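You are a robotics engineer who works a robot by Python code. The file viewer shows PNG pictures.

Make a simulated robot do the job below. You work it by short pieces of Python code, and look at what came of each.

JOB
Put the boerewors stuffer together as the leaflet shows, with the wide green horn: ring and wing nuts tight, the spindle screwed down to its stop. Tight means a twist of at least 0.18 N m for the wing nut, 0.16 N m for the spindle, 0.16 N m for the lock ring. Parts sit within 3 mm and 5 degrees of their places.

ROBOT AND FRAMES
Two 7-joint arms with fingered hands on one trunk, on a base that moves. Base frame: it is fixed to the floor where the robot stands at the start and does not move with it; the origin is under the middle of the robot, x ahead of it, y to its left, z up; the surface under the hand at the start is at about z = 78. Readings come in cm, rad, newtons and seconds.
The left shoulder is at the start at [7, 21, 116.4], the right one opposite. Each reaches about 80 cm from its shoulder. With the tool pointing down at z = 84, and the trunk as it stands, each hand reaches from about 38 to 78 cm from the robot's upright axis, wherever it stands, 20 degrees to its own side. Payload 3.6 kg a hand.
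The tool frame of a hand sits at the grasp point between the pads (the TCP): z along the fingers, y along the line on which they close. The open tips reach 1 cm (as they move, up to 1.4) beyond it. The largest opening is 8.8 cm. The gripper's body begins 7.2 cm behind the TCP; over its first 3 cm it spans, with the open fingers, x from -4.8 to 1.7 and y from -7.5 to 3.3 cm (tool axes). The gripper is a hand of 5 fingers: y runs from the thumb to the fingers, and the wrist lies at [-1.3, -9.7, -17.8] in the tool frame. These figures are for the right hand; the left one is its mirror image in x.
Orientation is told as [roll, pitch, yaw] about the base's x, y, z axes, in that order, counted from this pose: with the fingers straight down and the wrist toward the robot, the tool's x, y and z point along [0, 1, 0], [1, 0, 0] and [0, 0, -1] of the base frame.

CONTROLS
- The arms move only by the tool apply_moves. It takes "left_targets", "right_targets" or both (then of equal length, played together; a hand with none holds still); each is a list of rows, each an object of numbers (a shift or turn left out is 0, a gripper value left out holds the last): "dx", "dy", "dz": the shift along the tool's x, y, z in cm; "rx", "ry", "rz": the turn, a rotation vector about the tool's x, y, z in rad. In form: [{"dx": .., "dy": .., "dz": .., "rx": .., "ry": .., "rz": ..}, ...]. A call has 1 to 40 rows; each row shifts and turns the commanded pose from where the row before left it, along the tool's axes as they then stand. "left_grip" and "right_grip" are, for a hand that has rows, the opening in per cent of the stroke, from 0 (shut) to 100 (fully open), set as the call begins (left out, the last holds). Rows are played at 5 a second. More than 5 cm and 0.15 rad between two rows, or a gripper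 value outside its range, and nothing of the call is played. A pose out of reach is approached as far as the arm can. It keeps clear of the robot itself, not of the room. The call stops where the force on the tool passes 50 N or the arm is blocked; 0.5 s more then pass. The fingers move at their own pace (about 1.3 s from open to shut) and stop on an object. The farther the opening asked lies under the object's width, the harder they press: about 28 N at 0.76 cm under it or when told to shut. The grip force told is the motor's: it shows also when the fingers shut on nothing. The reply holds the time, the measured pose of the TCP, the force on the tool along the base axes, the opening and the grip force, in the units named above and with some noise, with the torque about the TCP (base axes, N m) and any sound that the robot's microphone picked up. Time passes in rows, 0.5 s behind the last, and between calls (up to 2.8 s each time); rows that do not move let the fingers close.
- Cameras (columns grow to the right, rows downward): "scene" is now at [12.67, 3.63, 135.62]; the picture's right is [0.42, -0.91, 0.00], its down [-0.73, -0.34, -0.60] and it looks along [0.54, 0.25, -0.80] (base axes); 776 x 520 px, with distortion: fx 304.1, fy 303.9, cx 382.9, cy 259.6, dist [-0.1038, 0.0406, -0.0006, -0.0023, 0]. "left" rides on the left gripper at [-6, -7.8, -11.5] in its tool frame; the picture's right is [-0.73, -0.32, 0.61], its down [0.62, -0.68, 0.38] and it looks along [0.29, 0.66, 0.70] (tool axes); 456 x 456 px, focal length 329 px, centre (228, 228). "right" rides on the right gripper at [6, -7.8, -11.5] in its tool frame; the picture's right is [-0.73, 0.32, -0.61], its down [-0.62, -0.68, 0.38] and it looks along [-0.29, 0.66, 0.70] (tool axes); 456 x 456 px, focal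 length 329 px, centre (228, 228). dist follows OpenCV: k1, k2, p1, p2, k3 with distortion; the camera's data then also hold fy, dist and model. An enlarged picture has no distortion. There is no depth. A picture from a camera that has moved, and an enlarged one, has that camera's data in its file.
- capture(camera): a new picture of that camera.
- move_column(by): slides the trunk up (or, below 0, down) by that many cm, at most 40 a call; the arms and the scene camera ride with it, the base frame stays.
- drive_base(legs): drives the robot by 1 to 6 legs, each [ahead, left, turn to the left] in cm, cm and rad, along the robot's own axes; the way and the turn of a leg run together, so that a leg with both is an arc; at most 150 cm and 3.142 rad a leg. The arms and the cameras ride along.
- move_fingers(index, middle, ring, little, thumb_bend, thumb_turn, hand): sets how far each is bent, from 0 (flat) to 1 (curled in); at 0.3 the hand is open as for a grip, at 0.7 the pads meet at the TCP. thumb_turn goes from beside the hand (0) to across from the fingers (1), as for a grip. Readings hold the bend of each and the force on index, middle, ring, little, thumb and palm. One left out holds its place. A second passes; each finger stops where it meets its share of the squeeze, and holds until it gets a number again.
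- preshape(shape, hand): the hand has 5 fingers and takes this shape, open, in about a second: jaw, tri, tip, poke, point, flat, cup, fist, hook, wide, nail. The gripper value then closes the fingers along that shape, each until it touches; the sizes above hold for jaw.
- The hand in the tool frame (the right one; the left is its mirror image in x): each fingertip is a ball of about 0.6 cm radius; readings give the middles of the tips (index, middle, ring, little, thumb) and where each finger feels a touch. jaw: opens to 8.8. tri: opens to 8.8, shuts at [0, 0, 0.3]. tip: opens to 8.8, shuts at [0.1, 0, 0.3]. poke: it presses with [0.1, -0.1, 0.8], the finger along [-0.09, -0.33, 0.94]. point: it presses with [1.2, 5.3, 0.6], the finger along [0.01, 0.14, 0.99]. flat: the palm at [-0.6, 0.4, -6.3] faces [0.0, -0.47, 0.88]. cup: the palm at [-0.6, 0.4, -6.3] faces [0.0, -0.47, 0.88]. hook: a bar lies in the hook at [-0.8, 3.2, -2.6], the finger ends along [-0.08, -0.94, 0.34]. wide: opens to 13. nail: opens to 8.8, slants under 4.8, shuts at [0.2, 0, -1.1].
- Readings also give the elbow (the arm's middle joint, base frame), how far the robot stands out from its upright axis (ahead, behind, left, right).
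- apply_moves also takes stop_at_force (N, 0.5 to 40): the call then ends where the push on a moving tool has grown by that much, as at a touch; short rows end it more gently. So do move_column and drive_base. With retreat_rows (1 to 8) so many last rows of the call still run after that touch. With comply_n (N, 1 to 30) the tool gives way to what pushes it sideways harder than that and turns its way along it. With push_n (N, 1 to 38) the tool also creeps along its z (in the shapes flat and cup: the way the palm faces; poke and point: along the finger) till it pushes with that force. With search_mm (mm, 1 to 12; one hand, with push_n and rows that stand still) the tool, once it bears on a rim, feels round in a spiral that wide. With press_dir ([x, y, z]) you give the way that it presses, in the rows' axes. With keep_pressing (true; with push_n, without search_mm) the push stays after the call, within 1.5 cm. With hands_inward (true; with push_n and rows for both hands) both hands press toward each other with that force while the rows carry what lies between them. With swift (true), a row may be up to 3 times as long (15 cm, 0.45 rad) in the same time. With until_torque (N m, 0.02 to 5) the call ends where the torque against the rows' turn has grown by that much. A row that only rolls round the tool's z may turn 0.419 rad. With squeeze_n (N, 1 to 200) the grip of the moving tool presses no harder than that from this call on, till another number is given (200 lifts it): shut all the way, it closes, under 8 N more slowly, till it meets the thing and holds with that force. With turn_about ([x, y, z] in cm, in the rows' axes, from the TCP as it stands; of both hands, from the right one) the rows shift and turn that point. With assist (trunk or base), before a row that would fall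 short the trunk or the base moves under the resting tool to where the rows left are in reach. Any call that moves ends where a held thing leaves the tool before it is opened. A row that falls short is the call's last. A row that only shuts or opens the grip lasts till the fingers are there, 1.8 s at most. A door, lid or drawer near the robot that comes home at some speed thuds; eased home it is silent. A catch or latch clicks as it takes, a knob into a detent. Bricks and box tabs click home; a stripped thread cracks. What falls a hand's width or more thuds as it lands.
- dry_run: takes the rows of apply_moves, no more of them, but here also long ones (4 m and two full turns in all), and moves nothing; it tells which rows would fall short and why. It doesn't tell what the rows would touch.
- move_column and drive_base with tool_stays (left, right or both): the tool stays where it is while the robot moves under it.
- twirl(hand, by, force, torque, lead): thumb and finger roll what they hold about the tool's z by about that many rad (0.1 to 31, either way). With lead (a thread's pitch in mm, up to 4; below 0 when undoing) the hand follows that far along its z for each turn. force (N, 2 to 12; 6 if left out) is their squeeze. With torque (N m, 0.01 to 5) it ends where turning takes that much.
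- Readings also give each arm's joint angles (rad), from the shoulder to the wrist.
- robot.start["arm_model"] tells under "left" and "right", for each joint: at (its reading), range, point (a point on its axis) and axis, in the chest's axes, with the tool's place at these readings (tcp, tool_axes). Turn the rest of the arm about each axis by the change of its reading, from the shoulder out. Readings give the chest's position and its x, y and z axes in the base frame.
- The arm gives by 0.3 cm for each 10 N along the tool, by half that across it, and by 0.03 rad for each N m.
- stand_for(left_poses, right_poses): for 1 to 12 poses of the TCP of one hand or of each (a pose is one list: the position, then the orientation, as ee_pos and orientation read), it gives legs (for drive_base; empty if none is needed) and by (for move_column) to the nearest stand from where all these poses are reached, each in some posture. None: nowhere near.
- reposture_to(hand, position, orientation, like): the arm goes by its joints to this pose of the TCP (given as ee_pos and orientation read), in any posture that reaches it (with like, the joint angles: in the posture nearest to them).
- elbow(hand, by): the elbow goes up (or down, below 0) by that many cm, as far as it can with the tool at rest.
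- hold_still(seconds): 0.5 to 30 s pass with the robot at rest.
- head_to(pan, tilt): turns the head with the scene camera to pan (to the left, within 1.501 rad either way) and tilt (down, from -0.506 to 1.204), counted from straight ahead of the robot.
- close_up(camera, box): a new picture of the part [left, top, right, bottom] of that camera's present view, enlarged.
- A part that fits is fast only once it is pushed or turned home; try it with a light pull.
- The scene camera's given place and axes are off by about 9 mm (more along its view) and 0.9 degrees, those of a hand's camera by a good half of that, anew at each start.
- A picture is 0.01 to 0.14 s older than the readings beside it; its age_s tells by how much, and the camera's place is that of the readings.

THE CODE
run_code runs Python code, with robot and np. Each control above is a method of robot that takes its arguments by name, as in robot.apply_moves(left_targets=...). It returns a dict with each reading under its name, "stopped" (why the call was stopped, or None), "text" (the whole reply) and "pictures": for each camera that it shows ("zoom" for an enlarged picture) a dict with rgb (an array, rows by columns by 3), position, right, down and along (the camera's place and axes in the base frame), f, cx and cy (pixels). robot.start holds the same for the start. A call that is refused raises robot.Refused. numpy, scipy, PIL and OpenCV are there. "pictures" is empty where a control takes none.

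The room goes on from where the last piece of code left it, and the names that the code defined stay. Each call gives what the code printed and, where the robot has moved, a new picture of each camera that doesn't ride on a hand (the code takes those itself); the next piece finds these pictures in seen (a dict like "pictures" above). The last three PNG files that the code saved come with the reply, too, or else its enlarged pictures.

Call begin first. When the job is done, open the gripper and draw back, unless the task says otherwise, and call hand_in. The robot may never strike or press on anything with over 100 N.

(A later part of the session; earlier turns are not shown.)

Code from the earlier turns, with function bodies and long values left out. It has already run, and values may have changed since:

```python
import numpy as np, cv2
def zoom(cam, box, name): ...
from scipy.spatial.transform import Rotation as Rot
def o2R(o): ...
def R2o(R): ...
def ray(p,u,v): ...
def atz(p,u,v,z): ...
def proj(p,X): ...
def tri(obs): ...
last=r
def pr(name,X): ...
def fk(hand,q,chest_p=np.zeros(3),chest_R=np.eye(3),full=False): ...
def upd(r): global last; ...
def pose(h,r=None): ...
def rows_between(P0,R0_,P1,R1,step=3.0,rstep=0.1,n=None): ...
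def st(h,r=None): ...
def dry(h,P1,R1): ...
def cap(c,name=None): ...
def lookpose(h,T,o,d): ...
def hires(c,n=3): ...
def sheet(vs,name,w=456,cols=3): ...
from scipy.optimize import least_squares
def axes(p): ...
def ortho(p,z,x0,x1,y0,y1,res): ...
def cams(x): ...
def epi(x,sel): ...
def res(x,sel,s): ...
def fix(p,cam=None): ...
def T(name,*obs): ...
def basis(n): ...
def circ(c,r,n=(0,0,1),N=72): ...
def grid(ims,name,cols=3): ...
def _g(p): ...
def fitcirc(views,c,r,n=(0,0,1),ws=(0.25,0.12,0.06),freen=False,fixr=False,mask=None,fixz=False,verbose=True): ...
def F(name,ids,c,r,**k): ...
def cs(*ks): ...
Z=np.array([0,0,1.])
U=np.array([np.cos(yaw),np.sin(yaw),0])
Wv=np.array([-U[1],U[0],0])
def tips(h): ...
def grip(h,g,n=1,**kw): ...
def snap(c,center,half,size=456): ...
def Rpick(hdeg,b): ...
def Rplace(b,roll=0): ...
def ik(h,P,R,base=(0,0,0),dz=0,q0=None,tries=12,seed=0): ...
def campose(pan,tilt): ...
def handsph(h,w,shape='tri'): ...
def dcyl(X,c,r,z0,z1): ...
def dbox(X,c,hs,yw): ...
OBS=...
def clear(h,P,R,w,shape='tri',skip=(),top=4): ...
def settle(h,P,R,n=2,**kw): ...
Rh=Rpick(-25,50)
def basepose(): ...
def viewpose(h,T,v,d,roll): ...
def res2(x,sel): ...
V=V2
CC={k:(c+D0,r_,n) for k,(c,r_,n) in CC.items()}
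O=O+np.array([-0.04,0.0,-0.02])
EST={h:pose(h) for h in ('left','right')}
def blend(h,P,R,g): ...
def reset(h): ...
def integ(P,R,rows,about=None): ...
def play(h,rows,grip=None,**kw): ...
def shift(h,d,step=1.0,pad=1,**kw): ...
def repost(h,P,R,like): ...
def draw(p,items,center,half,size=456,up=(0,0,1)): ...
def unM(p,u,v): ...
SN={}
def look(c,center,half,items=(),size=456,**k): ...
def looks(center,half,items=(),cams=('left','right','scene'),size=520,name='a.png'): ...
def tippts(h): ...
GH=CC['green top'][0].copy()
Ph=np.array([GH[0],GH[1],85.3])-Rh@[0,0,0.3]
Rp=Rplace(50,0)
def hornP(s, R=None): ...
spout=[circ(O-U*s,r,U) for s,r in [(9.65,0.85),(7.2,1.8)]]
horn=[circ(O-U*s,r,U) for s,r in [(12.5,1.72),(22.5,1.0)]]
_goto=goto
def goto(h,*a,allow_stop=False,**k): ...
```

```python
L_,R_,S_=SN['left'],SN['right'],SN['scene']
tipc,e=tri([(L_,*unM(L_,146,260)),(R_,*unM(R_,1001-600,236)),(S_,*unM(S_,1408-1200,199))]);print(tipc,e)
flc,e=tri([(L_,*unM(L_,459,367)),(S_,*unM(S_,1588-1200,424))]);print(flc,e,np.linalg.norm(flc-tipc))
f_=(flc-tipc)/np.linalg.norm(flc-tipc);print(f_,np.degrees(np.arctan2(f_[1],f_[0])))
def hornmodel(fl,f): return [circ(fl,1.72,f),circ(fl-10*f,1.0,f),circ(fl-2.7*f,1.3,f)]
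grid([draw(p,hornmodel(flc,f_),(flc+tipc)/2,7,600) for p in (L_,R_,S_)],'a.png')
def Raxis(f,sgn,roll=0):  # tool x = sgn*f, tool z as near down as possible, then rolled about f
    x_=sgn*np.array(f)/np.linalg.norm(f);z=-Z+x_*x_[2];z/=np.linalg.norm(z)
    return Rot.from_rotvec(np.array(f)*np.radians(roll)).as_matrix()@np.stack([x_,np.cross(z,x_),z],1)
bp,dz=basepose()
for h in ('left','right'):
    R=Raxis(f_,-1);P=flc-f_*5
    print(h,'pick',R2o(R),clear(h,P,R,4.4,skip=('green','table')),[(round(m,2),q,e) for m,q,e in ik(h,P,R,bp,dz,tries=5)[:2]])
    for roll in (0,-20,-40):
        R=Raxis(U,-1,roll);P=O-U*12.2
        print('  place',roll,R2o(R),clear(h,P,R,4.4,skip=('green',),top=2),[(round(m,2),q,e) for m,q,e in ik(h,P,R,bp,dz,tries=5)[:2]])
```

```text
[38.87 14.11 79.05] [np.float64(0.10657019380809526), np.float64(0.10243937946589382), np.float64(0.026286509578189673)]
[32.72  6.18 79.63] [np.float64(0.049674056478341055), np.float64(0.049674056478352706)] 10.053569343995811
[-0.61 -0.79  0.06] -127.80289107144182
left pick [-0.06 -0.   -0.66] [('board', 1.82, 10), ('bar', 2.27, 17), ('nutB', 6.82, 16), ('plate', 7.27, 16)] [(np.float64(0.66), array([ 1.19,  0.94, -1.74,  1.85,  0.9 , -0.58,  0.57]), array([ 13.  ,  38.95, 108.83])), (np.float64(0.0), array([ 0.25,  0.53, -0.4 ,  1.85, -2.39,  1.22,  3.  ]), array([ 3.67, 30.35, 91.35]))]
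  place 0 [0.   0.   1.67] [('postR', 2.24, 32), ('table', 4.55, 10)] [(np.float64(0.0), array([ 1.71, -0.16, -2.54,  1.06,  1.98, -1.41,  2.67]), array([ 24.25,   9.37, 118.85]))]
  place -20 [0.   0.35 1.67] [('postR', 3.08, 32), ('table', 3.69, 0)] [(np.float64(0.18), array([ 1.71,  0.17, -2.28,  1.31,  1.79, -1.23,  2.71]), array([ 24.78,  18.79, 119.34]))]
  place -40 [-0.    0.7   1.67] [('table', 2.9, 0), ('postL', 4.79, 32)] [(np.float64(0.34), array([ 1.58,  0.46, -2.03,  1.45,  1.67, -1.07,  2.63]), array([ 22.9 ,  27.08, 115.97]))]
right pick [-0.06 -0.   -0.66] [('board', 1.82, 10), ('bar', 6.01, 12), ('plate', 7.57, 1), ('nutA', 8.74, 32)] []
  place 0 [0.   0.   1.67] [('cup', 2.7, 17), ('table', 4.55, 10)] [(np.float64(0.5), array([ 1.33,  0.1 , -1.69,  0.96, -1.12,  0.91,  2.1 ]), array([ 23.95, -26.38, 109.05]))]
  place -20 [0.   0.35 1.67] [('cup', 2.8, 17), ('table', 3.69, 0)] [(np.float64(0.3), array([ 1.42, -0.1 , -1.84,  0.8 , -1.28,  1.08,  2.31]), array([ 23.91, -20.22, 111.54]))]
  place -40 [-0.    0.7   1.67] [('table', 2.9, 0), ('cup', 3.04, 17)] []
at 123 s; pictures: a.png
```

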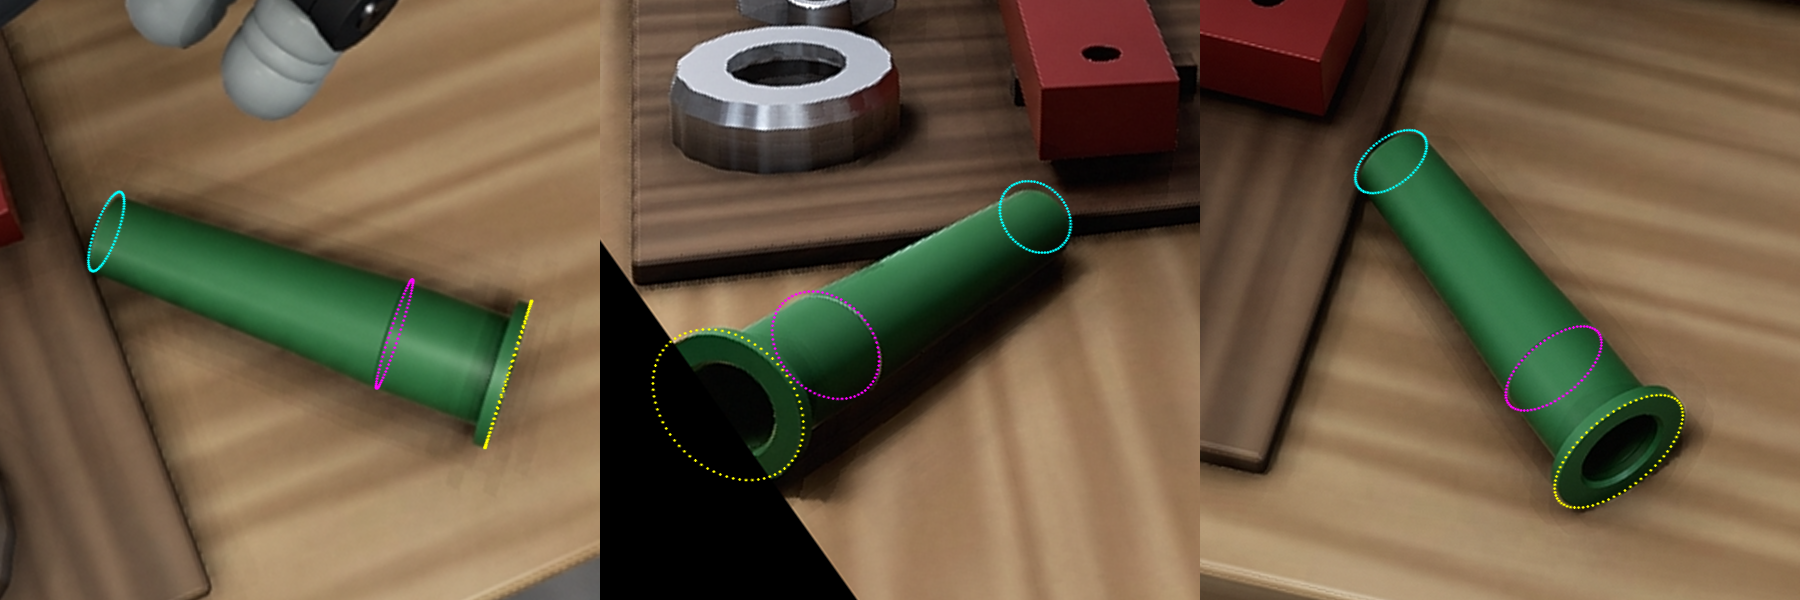

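```python
Rg=Raxis(f_,-1);G=flc-f_*4.5;Pg=G-Rg@[0,0,0.1]
goto('left',Pg+[0,0,6],Rg,step=2,grip=48)
goto('left',Pg,Rg,step=1,stop_at_force=4)
play('left',[{}]*6,grip=0,squeeze_n=7);st('left');tips('left')
play('left',[{}]*3,grip=0,squeeze_n=10)
goto('left',Pg+[0,0,0.8],Rg,step=.4)
for i in range(4):
    upd(robot.hold_still(seconds=4));print(last['clock'],last['left_grip_width'],last['left_finger forces'],last.get('left_touch'))
tips('left')
looks(G+[0,0,0.8],7,hornmodel(flc+[0,0,.8],f_),size=600)
```

```text
left: P=[35.82  9.55 85.58] o=[-0.06, -0.001, -0.66] F=[0.2, -0.7, 0.8] T=[0.0, 0.03, -0.01] w=4.14 gf=0.1 ff=[0.0, 0.0, 0.0, 0.0, 0.0, 0.0] q=[ 1.48  0.96 -1.92  1.97  0.99 -0.61  0.65] elbow=[13.86, 39.26, 114.02] t=126.0 stopped=None ["left joints allow a turn about the tool's z of: [0.175, -2.793]"] 
   est err [ 0.17 -0.09  0.06]
left: P=[35.36  9.96 79.46] o=[-0.06, 0.0, -0.659] F=[-0.3, 0.4, 0.1] T=[0.02, 0.0, 0.01] w=4.14 gf=0.0 ff=[0.0, 0.1, 0.0, 0.1, 0.1, 0.1] q=[ 1.31  0.91 -1.9   1.87  0.84 -0.53  0.7 ] elbow=[13.89, 39.06, 110.92] t=128.8 stopped=None ["left joints allow a turn about the tool's z of: [0.175, -2.793]"] 
   est err [-0.03  0.07 -0.  ]
left: P=[35.37  9.94 79.44] o=[-0.06, 0.0, -0.659] F=[-0.1, 0.0, 1.9] T=[-0.01, 0.02, 0.02] w=1.73 gf=7.0 ff=[4.3, 2.9, 0.0, 0.0, 7.4, 0.1] q=[ 1.31  0.91 -1.9   1.87  0.84 -0.53  0.7 ] elbow=[13.83, 38.55, 111.06] t=131.4 stopped=None ["left joints allow a turn about the tool's z of: [0.175, -2.793]"] {'left_mean force': [-0.03, -0.09, 0.19], 'left_touch': [[-0.8, 0.91, 0.38], [0.81, 1.06, 0.23], None, None, [-0.05, -1.35, 0.25]]}
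tri 1.73 [0.63, 0.63, 1.0, 1.0, 0.6, 1.0] [[-0.85, 1.35, 0.36], [0.65, 1.38, 0.33], [2.06, -0.5, -5.38], [3.12, -0.5, -5.83], [-0.02, -1.75, 0.34]]
left: P=[35.3   9.74 80.21] o=[-0.056, 0.001, -0.659] F=[0.7, 0.8, -0.4] T=[0.03, -0.01, 0.01] w=1.73 gf=10.5 ff=[5.9, 4.5, 0.0, 0.1, 10.2, 0.0] q=[ 1.33  0.92 -1.9   1.89  0.85 -0.55  0.7 ] elbow=[13.58, 38.95, 111.12] t=133.1 stopped=None ["left joints allow a turn about the tool's z of: [0.175, -2.793]"] {'left_touch': [[-0.7, 0.85, 0.5], [0.75, 0.94, 0.39], None, None, [-0.15, -1.5, 0.26]]}
   est err [-0.05  0.   -0.02]
137.1 1.64 [6.0, 4.0, 0.0, 0.0, 9.9, 0.0] [[-0.72, 0.94, 0.36], [0.76, 0.93, 0.25], None, None, [-0.22, -1.45, 0.24]]
141.1 1.47 [5.5, 4.0, 0.0, 0.0, 9.5, 0.0] [[-0.66, 0.87, 0.38], [0.85, 0.88, 0.34], None, None, [-0.05, -1.4, 0.37]]
145.1 1.49 [5.3, 4.2, 0.1, 0.0, 9.4, 0.0] [[-0.82, 0.88, 0.38], [0.81, 0.93, 0.25], None, None, [0.02, -1.34, 0.28]]
149.1 1.66 [6.5, 3.7, 0.1, 0.1, 10.2, 0.1] [[-0.73, 0.88, 0.42], [0.86, 0.89, 0.26], None, None, [-0.01, -1.36, 0.17]]
tri 1.66 [0.64, 0.64, 1.0, 1.0, 0.6, 1.0] [[-0.68, 1.18, 0.36], [0.7, 1.36, 0.32], [2.13, -0.44, -5.5], [3.12, -0.5, -5.83], [-0.02, -1.83, 0.13]]
at 149 s; pictures: scene, a.png
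```

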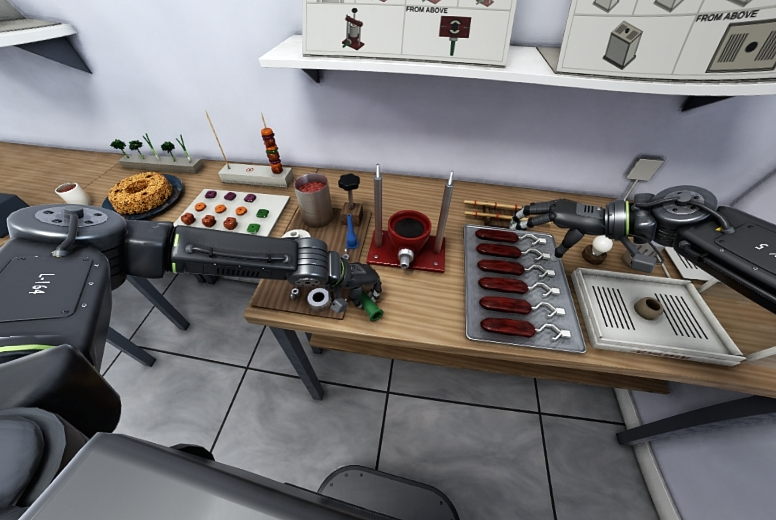

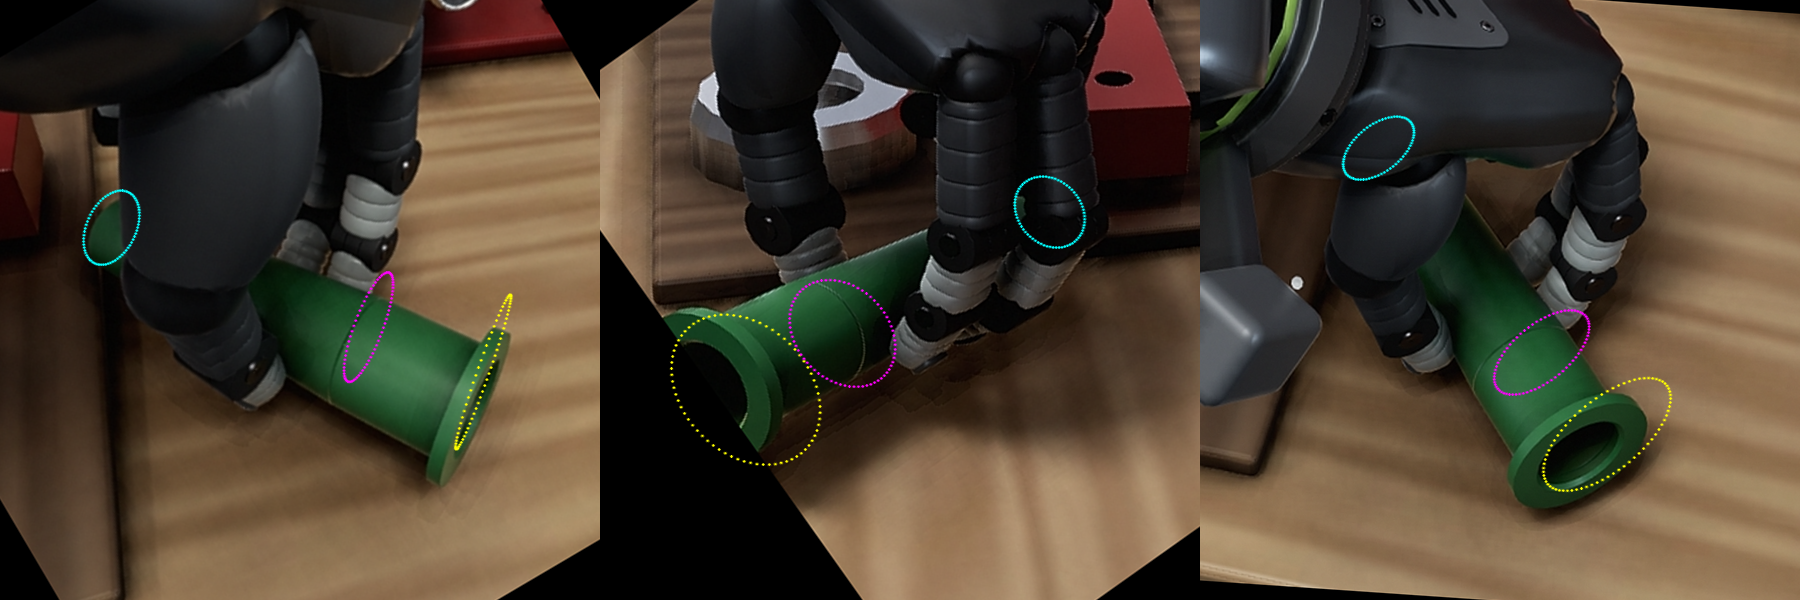

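```python
from scipy.spatial import ConvexHull
def sdpoly(Pn,poly):
    a=poly;b=np.roll(poly,-1,0);e=b-a
    t=np.clip(((Pn[:,None]-a)*e).sum(-1)/np.maximum((e*e).sum(-1),1e-9),0,1)
    d=np.linalg.norm(Pn[:,None]-(a+t[...,None]*e),axis=-1).min(1)
    cr=e[None,:,0]*(Pn[:,None,1]-a[None,:,1])-e[None,:,1]*(Pn[:,None,0]-a[None,:,0])
    return np.where((cr>=0).all(1),-d,d)
def hull(q): return q[ConvexHull(q).vertices]
def greenpts(p,n=400):
    im=cv2.GaussianBlur(p['rgb'],(0,0),1.0).astype(float)
    m=((im[...,1]-np.maximum(im[...,0],im[...,2]))>0.10*im[...,1]+3).astype(np.uint8)
    m=cv2.morphologyEx(m,cv2.MORPH_OPEN,np.ones((3,3)))
    cs_,_=cv2.findContours(m,cv2.RETR_EXTERNAL,cv2.CHAIN_APPROX_NONE)
    pts=np.vstack([c[:,0] for c in cs_ if len(c)>60]).astype(float)+0.5
    H,W=m.shape;pts=pts[(pts[:,0]>3)&(pts[:,0]<W-3)&(pts[:,1]>3)&(pts[:,1]<H-3)]
    return pts[::max(1,len(pts)//n)]
def hornsd(p,pts,fl,f):
    A_=hull(proj(p,np.vstack([circ(fl,1.72,f,40),circ(fl-.3*f,1.72,f,40)])))
    B_=hull(proj(p,np.vstack([circ(fl-.3*f,1.28,f,32),circ(fl-2.8*f,1.28,f,32),circ(fl-10*f,.98,f,32)])))
    return np.minimum(sdpoly(pts,A_),sdpoly(pts,B_))*np.dot(fl-5*f-p['position'],p['along'])/p['f']
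def fithorn(views,fl,f):
    ob=[greenpts(p) for p in views]
    ob=[q[np.abs(hornsd(p,q,fl,f))<1.5] for p,q in zip(views,ob)]
    for sc in (0.4,0.15,0.05):
        a,b,_=basis(f);c=fl-5*f
        def un(z):
            g=f+a*z[3]/5+b*z[4]/5;g/=np.linalg.norm(g);return c+z[:3]+5*g,g
        o=least_squares(lambda z:np.concatenate([hornsd(p,q,*un(z)) for p,q in zip(views,ob)]),np.zeros(5),loss='cauchy',f_scale=sc,diff_step=None,max_nfev=25)
        fl,f=un(o.x)
    print('horn flange',fl,'axis',np.round(f,3),'res %.3f'%np.median(np.abs(o.fun)))
    return fl,f
def intool(p,h):
    """camera of hand h expressed in its tool frame"""
    P,R=pose(h);q=dict(p);q['position']=R.T@(p['position']-P)
    for k in ('right','down','along'): q[k]=R.T@p[k]
    return q
vs=[SN['left'],SN['right'],SN['scene']]
fl1,f1=fithorn(vs,flc+[0,0,.8],f_)
P,R=pose('left');print('tool',R.T@(fl1-P),np.round(R.T@f1,3))
a,b=fithorn(vs[:1],fl1,f1);print('tool (own cam)',R.T@(a-P),np.round(R.T@b,3))
upd(robot.hold_still(seconds=8))
looks(G+[0,0,0.8],7,hornmodel(fl1,f1),size=600)
P,R=pose('left');a,b=fithorn([SN['left']],fl1,f1);print('tool (own cam)',R.T@(a-P),np.round(R.T@b,3))
```

```text
horn flange [32.03  6.62 80.32] axis [-0.68 -0.73  0.07] res 0.094
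tool [-4.46 -0.66  0.16] [-1.   -0.09 -0.01]
horn flange [32.19  6.46 79.89] axis [-0.66 -0.75  0.02] res 0.036
tool (own cam) [-4.46 -0.44  0.59] [-1.   -0.07  0.04]
horn flange [32.2   6.47 79.99] axis [-0.67 -0.74  0.06] res 0.036
tool (own cam) [-4.45 -0.44  0.49] [-1.   -0.07  0.  ]
at 157 s; pictures: scene, a.png
```

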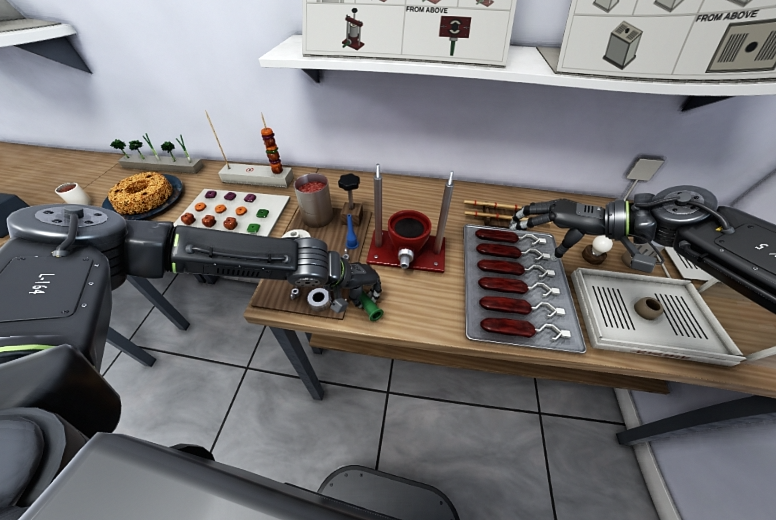

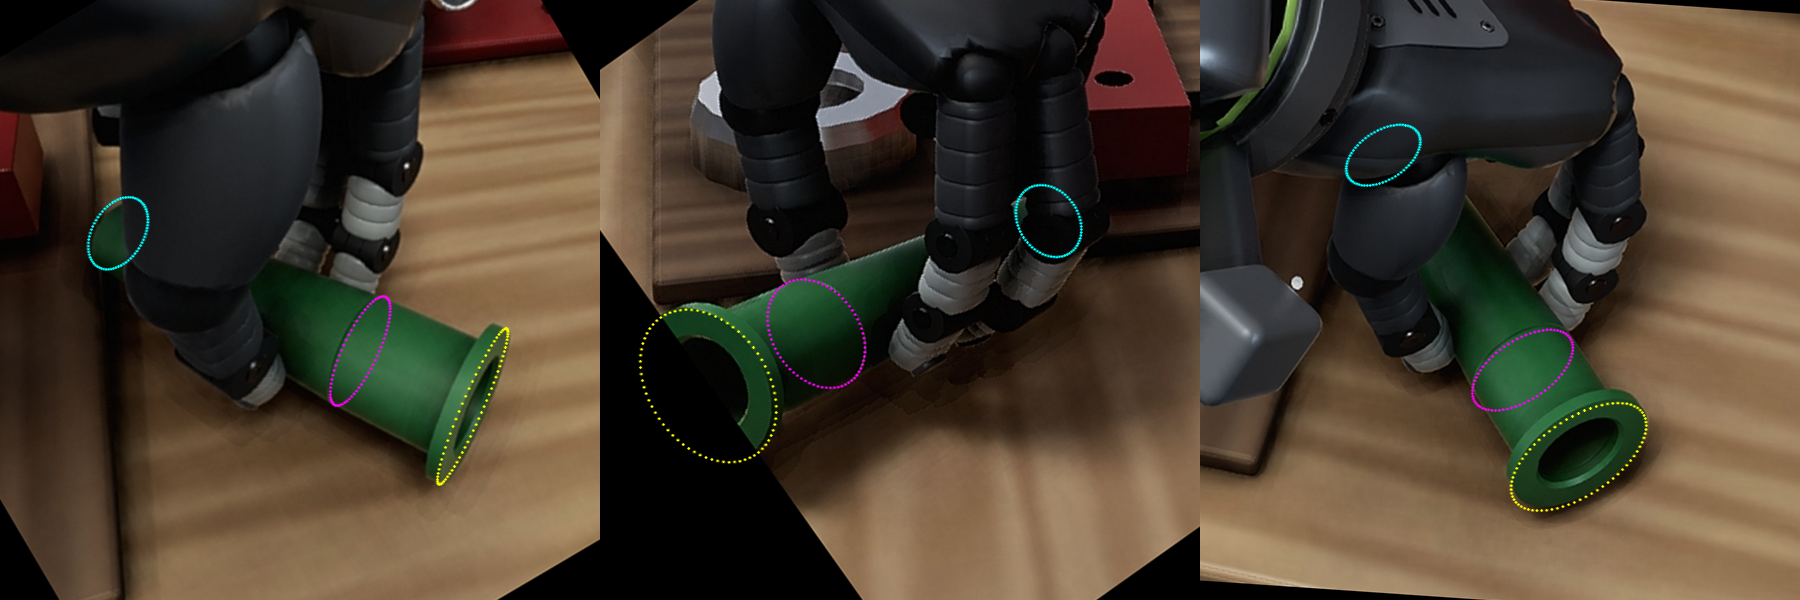

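```python
def pathclear(h,P1,R1,w,shape='tri',skip=(),start=None,n=12):
    P0,Rc=start or EST[h];rv=Rot.from_matrix(Rc.T@R1).as_rotvec()
    return min((clear(h,P0+(P1-P0)*t,Rc@Rot.from_rotvec(rv*t).as_matrix(),w,shape,skip,1)[0] for t in np.linspace(0,1,n)),key=lambda a:a[1])
def align(a,b):
    v=np.cross(a,b);s=np.linalg.norm(v)
    return np.eye(3) if s<1e-9 else Rot.from_rotvec(v/s*np.arctan2(s,a@b)).as_matrix()
flt=np.array([-4.46,-0.66,0.06]);ft=np.array([-1,-0.09,-0.04]);ft/=np.linalg.norm(ft)
Rn=Raxis(U,-1,-32);Rn=align(Rn@ft,U)@Rn
Pn=O-U*11.6-Rn@flt
print(Pn,R2o(Rn),clear('left',Pn+4.4*U,Rn,2,skip=('green',)))
W1=(np.array([35.2,6.5,83.0]),EST['left'][1])
W2=(np.array([35.0,3.0,83.3]),Rn)
print(pathclear('left',*W2,2,skip=('green',),start=W1))
rows=rows_between(*EST['left'],*W1,2,0.1)+rows_between(*W1,*W2,2,0.11)+rows_between(*W2,Pn,Rn,1,0.1)
print(len(rows));t=robot.dry_run(left_targets=rows)['text'];print(t)
if t.startswith('every row'):
    play('left',rows+[{}]);st('left')
    looks(O-U*13,8,spout+hornmodel(O-U*11.6,U),size=600)
```

```text
[37.8   3.1  83.62] [0.1  0.55 1.77] [('table', 3.84, 0), ('postR', 4.72, 32), ('postL', 4.91, 32), ('cup', 5.03, 12)]
('table', 3.52, 0)
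28
every row is in reach
left fingertips at the last pose, as now bent (base frame): [[38.3, 4.1, 82.5], [36.7, 4.0, 82.5], [35.7, 5.5, 88.6], [34.7, 5.4, 89.1], [38.0, 1.5, 84.3]]
left: P=[37.78  3.02 83.47] o=[0.101, 0.556, 1.772] F=[-1.0, -0.6, -0.5] T=[0.02, 0.0, -0.01] w=1.59 gf=10.0 ff=[6.0, 3.8, 0.0, 0.0, 9.7, 0.0] q=[ 1.59  0.42 -2.03  1.52  1.67 -1.23  2.78] elbow=[22.77, 26.64, 116.44] t=163.2 stopped=None ["left joints allow a turn about the tool's z of: [4.189, -1.047]"] {'left_touch': [[-0.72, 0.85, 0.35], [0.73, 0.93, 0.22], None, None, [-0.03, -1.49, 0.36]]}
at 163 s; pictures: scene, a.png
```

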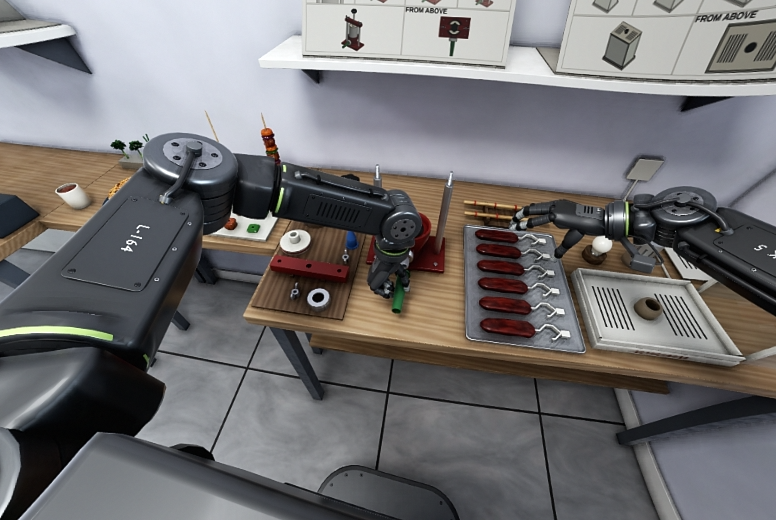

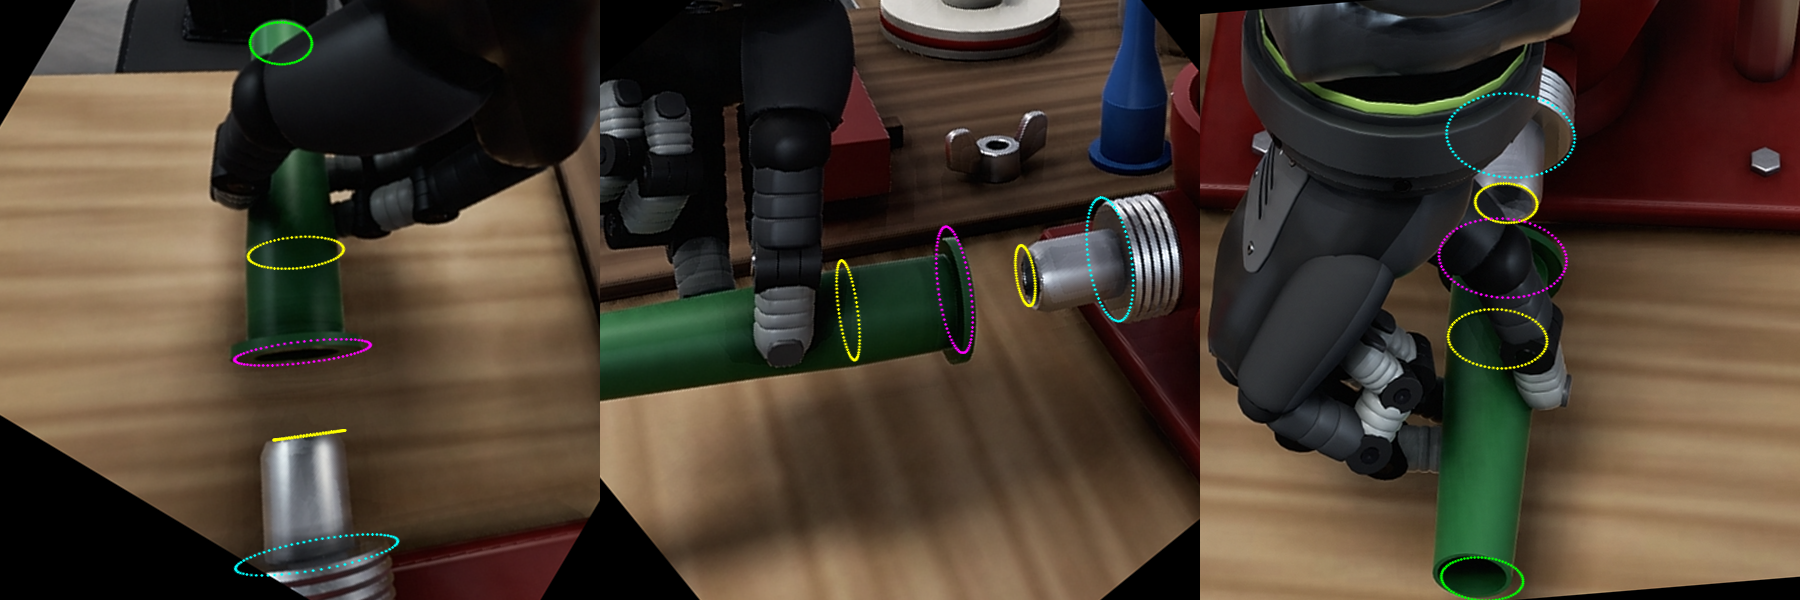

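```python
vs=[SN['left'],SN['right'],SN['scene']]
fl1,f1=fithorn(vs,O-U*11.6,U)
B=np.stack([U,Wv,Z],1)
print('flange in stuffer axes',(fl1-O)@B,'dir',np.round(f1@B,3))
spout=[circ(O-U*s,r,U) for s,r in [(9.4,1.03),(7.2,1.03),(7.2,1.8)]]
looks(O-U*10,3.6,spout+hornmodel(fl1,f1),size=600)
```

```text
horn flange [42.4   3.04 83.21] axis [ 1.    0.05 -0.04] res 0.121
flange in stuffer axes [-11.53  -0.14  -0.34] dir [ 1.   -0.04 -0.04]
at 163 s; pictures: a.png
```

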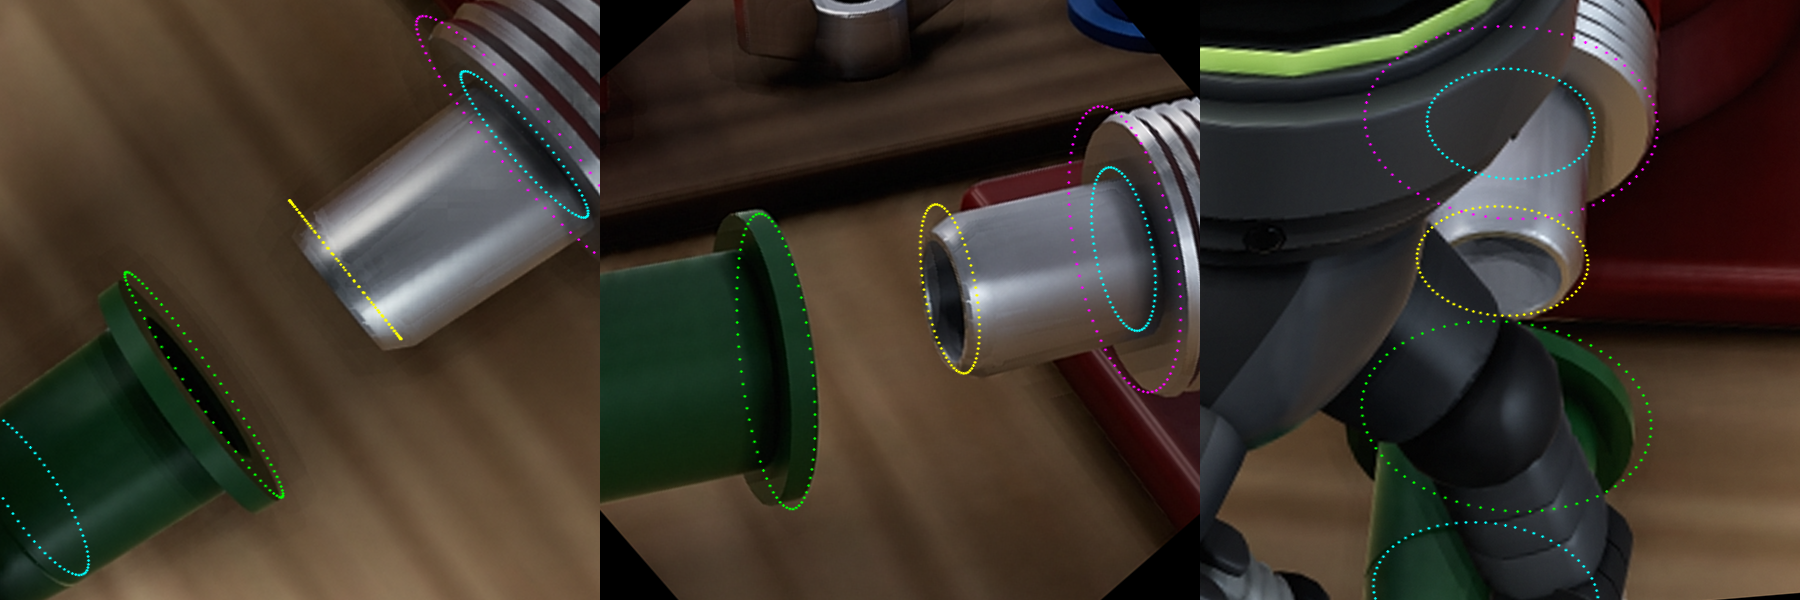

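```python
def recorrect(h,pt,Q,d,**kw):
    """rotate the hand by Q about world point pt, then shift by d"""
    P,R=EST[h];return goto(h,pt+Q@(P-pt)+np.array(d,float),Q@R,step=0.7,rstep=0.03,check=False,**kw)
fcor=U-0.03*Wv-0.04*Z;fcor/=np.linalg.norm(fcor)
recorrect('left',fl1,align(fcor,U),0.23*Z+1.3*U)
r=shift('left',1.6*U,step=0.25,stop_at_force=3,pad=3);st('left')
looks(O-U*11,6,spout+hornmodel(O-U*8.6,U),size=600)
```

```text
left: P=[38.93  3.06 83.6 ] o=[0.054, 0.558, 1.78] F=[0.7, 1.1, -0.1] T=[-0.01, -0.03, -0.02] w=1.59 gf=10.1 ff=[6.3, 3.7, 0.0, 0.0, 9.7, 0.0] q=[ 1.6   0.42 -2.03  1.51  1.64 -1.22  2.82] elbow=[23.16, 26.04, 116.35] t=164.0 stopped=None ["left joints allow a turn about the tool's z of: [6.283, -1.047]"] {'left_touch': [[-0.69, 0.91, 0.45], [0.75, 0.91, 0.32], None, None, [0.04, -1.47, 0.28]]}
   est err [-0.05  0.   -0.01]
left: P=[40.78  3.18 83.6 ] o=[0.053, 0.558, 1.782] F=[0.6, -0.7, -0.7] T=[0.02, 0.03, 0.05] w=1.46 gf=10.1 ff=[7.1, 3.5, 0.1, 0.0, 9.5, 0.1] q=[ 1.58  0.39 -2.01  1.43  1.66 -1.24  2.76] elbow=[23.22, 25.39, 115.71] t=166.2 stopped=None ["left joints allow a turn about the tool's z of: [4.014, -1.047]"] {'left_mean force': [-0.06, 0.54, -0.72], 'left_touch': [[-0.71, 0.88, 0.38], [0.74, 0.88, 0.46], None, None, [0.03, -1.43, 0.23]]}
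at 166 s; pictures: scene, a.png
```

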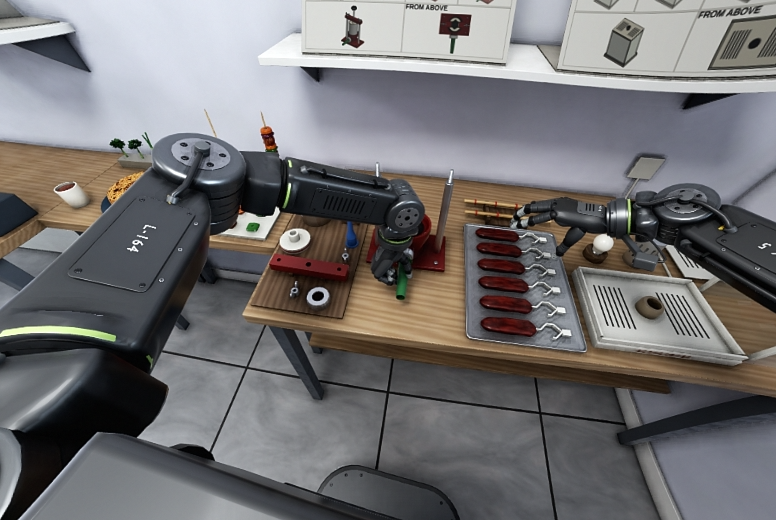

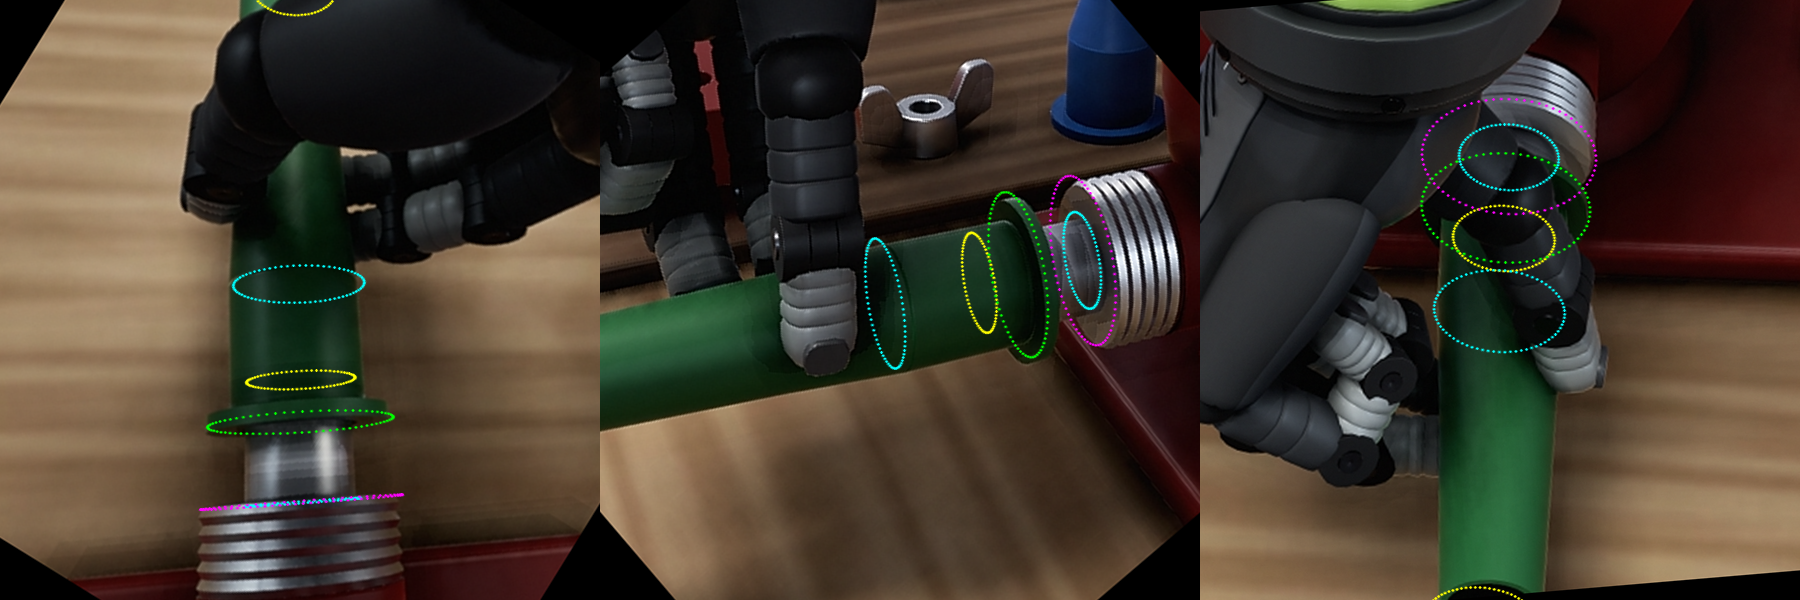

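```python
r=shift('left',1.8*U,step=0.2,stop_at_force=6,pad=3);st('left')
looks(O-U*10,6,spout+hornmodel(O-U*7.2,U),size=600)
```

```text
left: P=[42.06  3.33 83.47] o=[0.059, 0.558, 1.78] F=[-3.5, 1.0, -0.9] T=[-0.01, 0.01, 0.0] w=1.67 gf=10.4 ff=[6.8, 4.5, 0.1, 0.0, 9.8, 0.1] q=[ 1.57  0.36 -2.01  1.34  1.68 -1.24  2.7 ] elbow=[23.66, 24.82, 115.6] t=169.0 stopped=stopped in row 11 (left hand): the force on the tool changed by as much as was asked; the commanded pose now lies on the row's line, as far along as the tool got ["left joints allow a turn about the tool's z of: [3.84, -0.698]", "stopped in row 11 (left hand): the force on the tool changed by as much as was asked; the commanded pose now lies on the row's line, as far along as the tool got"] {'left_touch': [[-0.85, 0.9, 0.36], [0.74, 0.96, 0.29], None, None, [0.04, -1.25, 0.29]]}
at 169 s; pictures: scene, a.png
```

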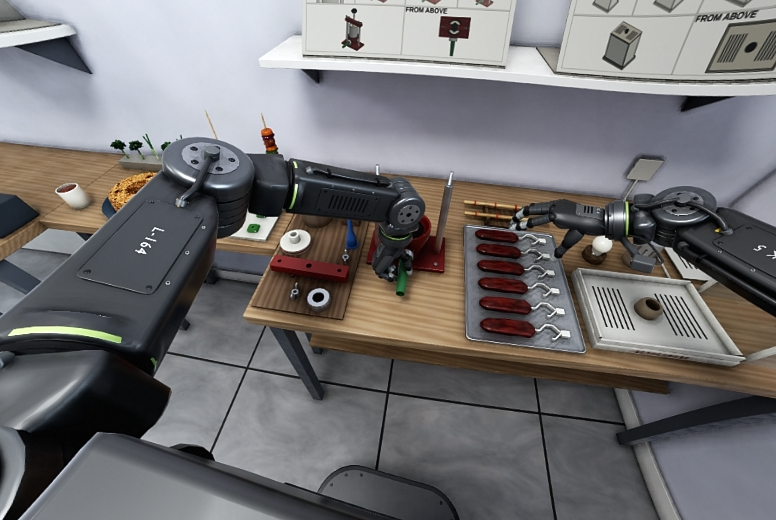

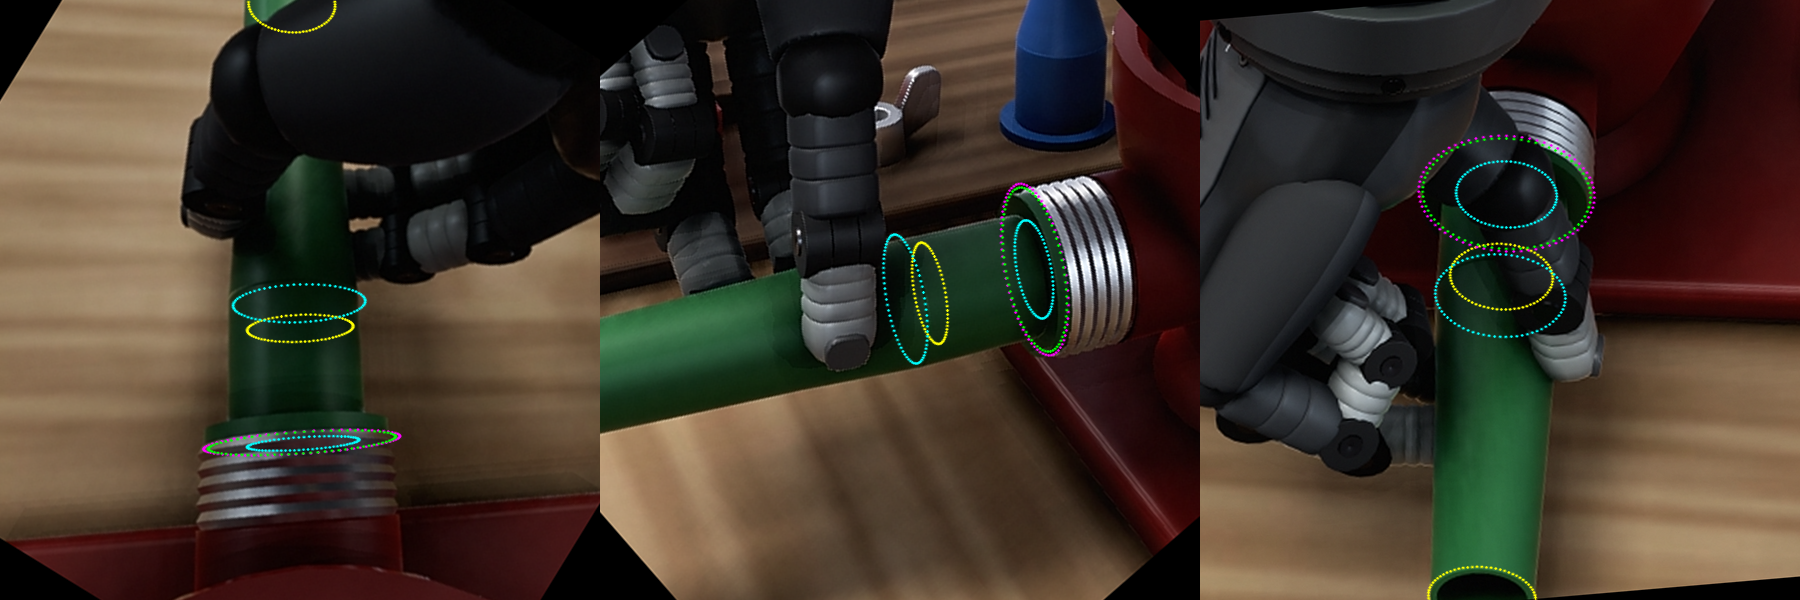

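```python
shift('left',-0.05*U)
play('left',[{}]*4,grip=45);st('left')
P,R=EST['left']
goto('left',P-R[:,2]*6-U*1,R,step=1.5)
looks(O-U*11,8,hornmodel(O-U*7.2,U),size=600)
fl1,f1=fithorn([SN['right'],SN['scene']],O-U*7.2,U);print((fl1-O)@B,np.round(f1@B,3))
```

```text
left: P=[42.25  3.47 83.56] o=[0.057, 0.559, 1.782] F=[0.2, 0.6, 0.1] T=[0.02, -0.02, -0.03] w=3.79 gf=0.0 ff=[0.0, 0.1, 0.1, 0.0, 0.0, 0.0] q=[ 1.57  0.36 -2.01  1.34  1.68 -1.24  2.7 ] elbow=[23.66, 24.82, 115.6] t=171.4 stopped=None ["left joints allow a turn about the tool's z of: [3.84, -0.698]"] {'left_mean force': [-0.75, 0.11, -0.44]}
left: P=[40.8   6.48 88.56] o=[0.057, 0.559, 1.78] F=[0.0, 0.2, -0.1] T=[-0.02, -0.01, -0.04] w=3.79 gf=0.0 ff=[0.0, 0.0, 0.1, 0.0, 0.0, 0.0] q=[ 1.78  0.47 -2.11  1.52  1.8  -1.24  2.7 ] elbow=[22.06, 27.68, 120.35] t=172.9 stopped=None ["left joints allow a turn about the tool's z of: [4.014, -0.873]"] 
   est err [0.03 0.02 0.  ]
horn flange [46.83  3.67 83.35] axis [0.99 0.11 0.02] res 0.047
[-7.06  0.06 -0.2 ] [1.   0.01 0.02]
at 173 s; pictures: scene, a.png
```

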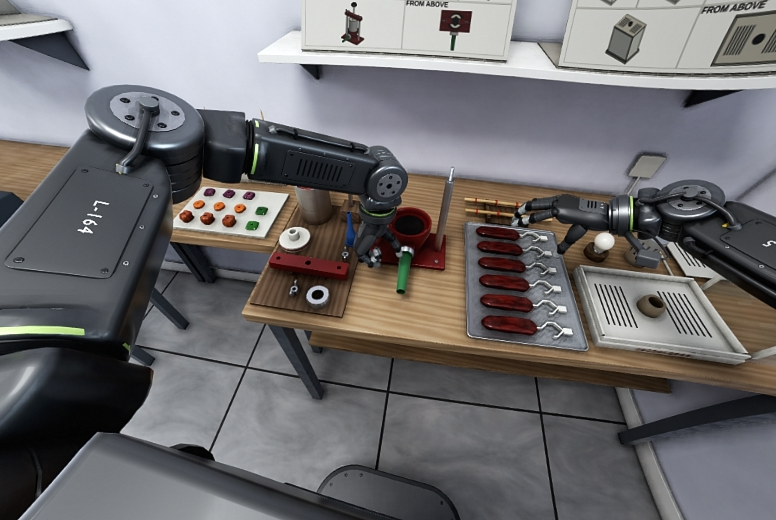

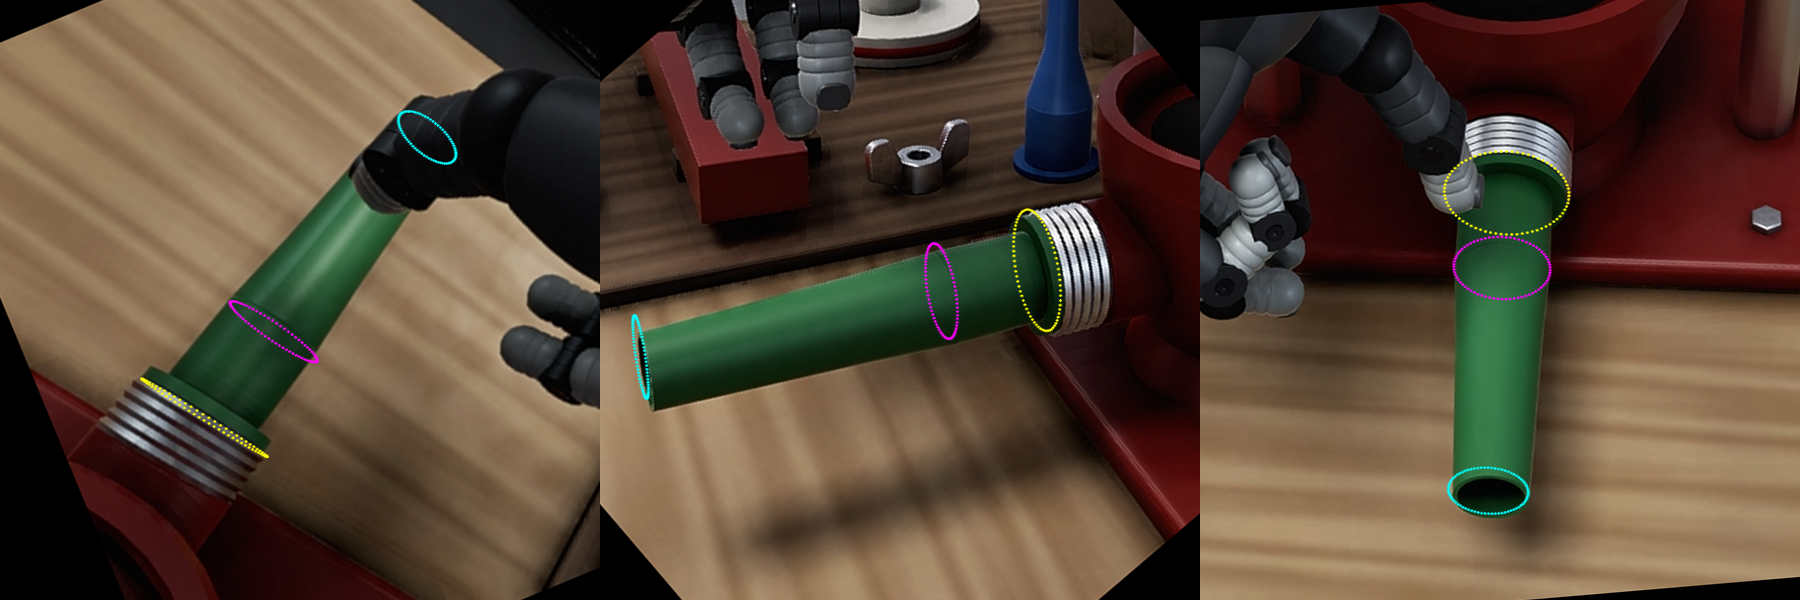

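```python
del OBS['green']
def dcap(X,a,b,r):
    t=np.clip((X-a)@(b-a)/((b-a)@(b-a)),0,1);return np.linalg.norm(X-(a+t[:,None]*(b-a)),axis=1)-r
OBS['horn']=lambda X:dcap(X,O-U*7.2,O-U*16.4,1.2)
wa=atz(V[13],317,273,80.7)-atz(V[13],290,348,80.7);print('nutA wings',np.arctan2(wa[1],wa[0]),np.linalg.norm(wa))
wb=atz(V[13],560,114,80.7)-atz(V[13],555,184,80.7);print('nutB wings',np.arctan2(wb[1],wb[0]),np.linalg.norm(wb))
RC=CC['ring in'][0].copy()
for yw in (-30,-45,-60,-75,-90,-120):
    print(yw,clear('left',np.array([RC[0],RC[1],79.92]),o2R([0,0,np.radians(yw)]),6.6,skip=('table','board'),top=2))
Rr=o2R([0,0,-0.9])
W=(np.array([36,12,93.]),o2R([0,0.3,0.6]))
print(pathclear('left',*W,4));goto('left',*W,step=2)
goto('left',[RC[0],RC[1],88],Rr,step=2,grip=75)
prof=[circ([RC[0],RC[1],z],r) for z,r in [(80.65,1.35),(80.65,2.42),(80.1,2.65),(78.77,2.65)]]
looks([RC[0],RC[1],79.8],4,prof,size=600)
```

```text
nutA wings 0.17127229561863866 4.004325437248701
nutB wings 0.32013905916818625 4.351379033892439
-30 [('bar', 0.59, 7), ('nutA', 2.86, 10)]
-45 [('bar', 1.17, 7), ('nutA', 1.83, 11)]
-60 [('nutA', 0.69, 11), ('bar', 1.45, 16)]
-75 [('nutA', -0.02, 11), ('bar', 1.57, 16)]
-90 [('nutA', 0.05, 11), ('bar', 1.91, 16)]
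-120 [('nutA', 0.99, 11), ('bar', 2.34, 11)]
('postL', 3.46, 32)
left: P=[36.09 12.1  92.93] o=[0.001, 0.298, 0.598] F=[-1.0, -0.6, -0.2] T=[0.01, -0.02, -0.01] w=3.79 gf=0.1 ff=[0.0, 0.0, 0.0, 0.0, 0.0, 0.1] q=[ 2.    0.67 -2.22  1.96  1.39 -1.2   1.88] elbow=[17.68, 33.36, 125.52] t=175.8 stopped=None ["left joints allow a turn about the tool's z of: [2.443, -1.047]"] 
   est err [ 0.05  0.05 -0.04]
left: P=[33.23 20.42 88.05] o=[-0.003, -0.003, -0.893] F=[0.3, -0.5, 0.5] T=[0.0, -0.02, 0.02] w=6.67 gf=0.1 ff=[0.1, 0.0, 0.1, 0.0, 0.0, 0.0] q=[ 1.71  1.26 -2.1   1.98  1.64 -0.55 -0.29] elbow=[5.91, 44.61, 117.12] t=179.6 stopped=None ["left joints allow a turn about the tool's z of: [1.92, 0.0]"] 
   est err [0.05 0.06 0.03]
at 180 s; pictures: scene, a.png
```

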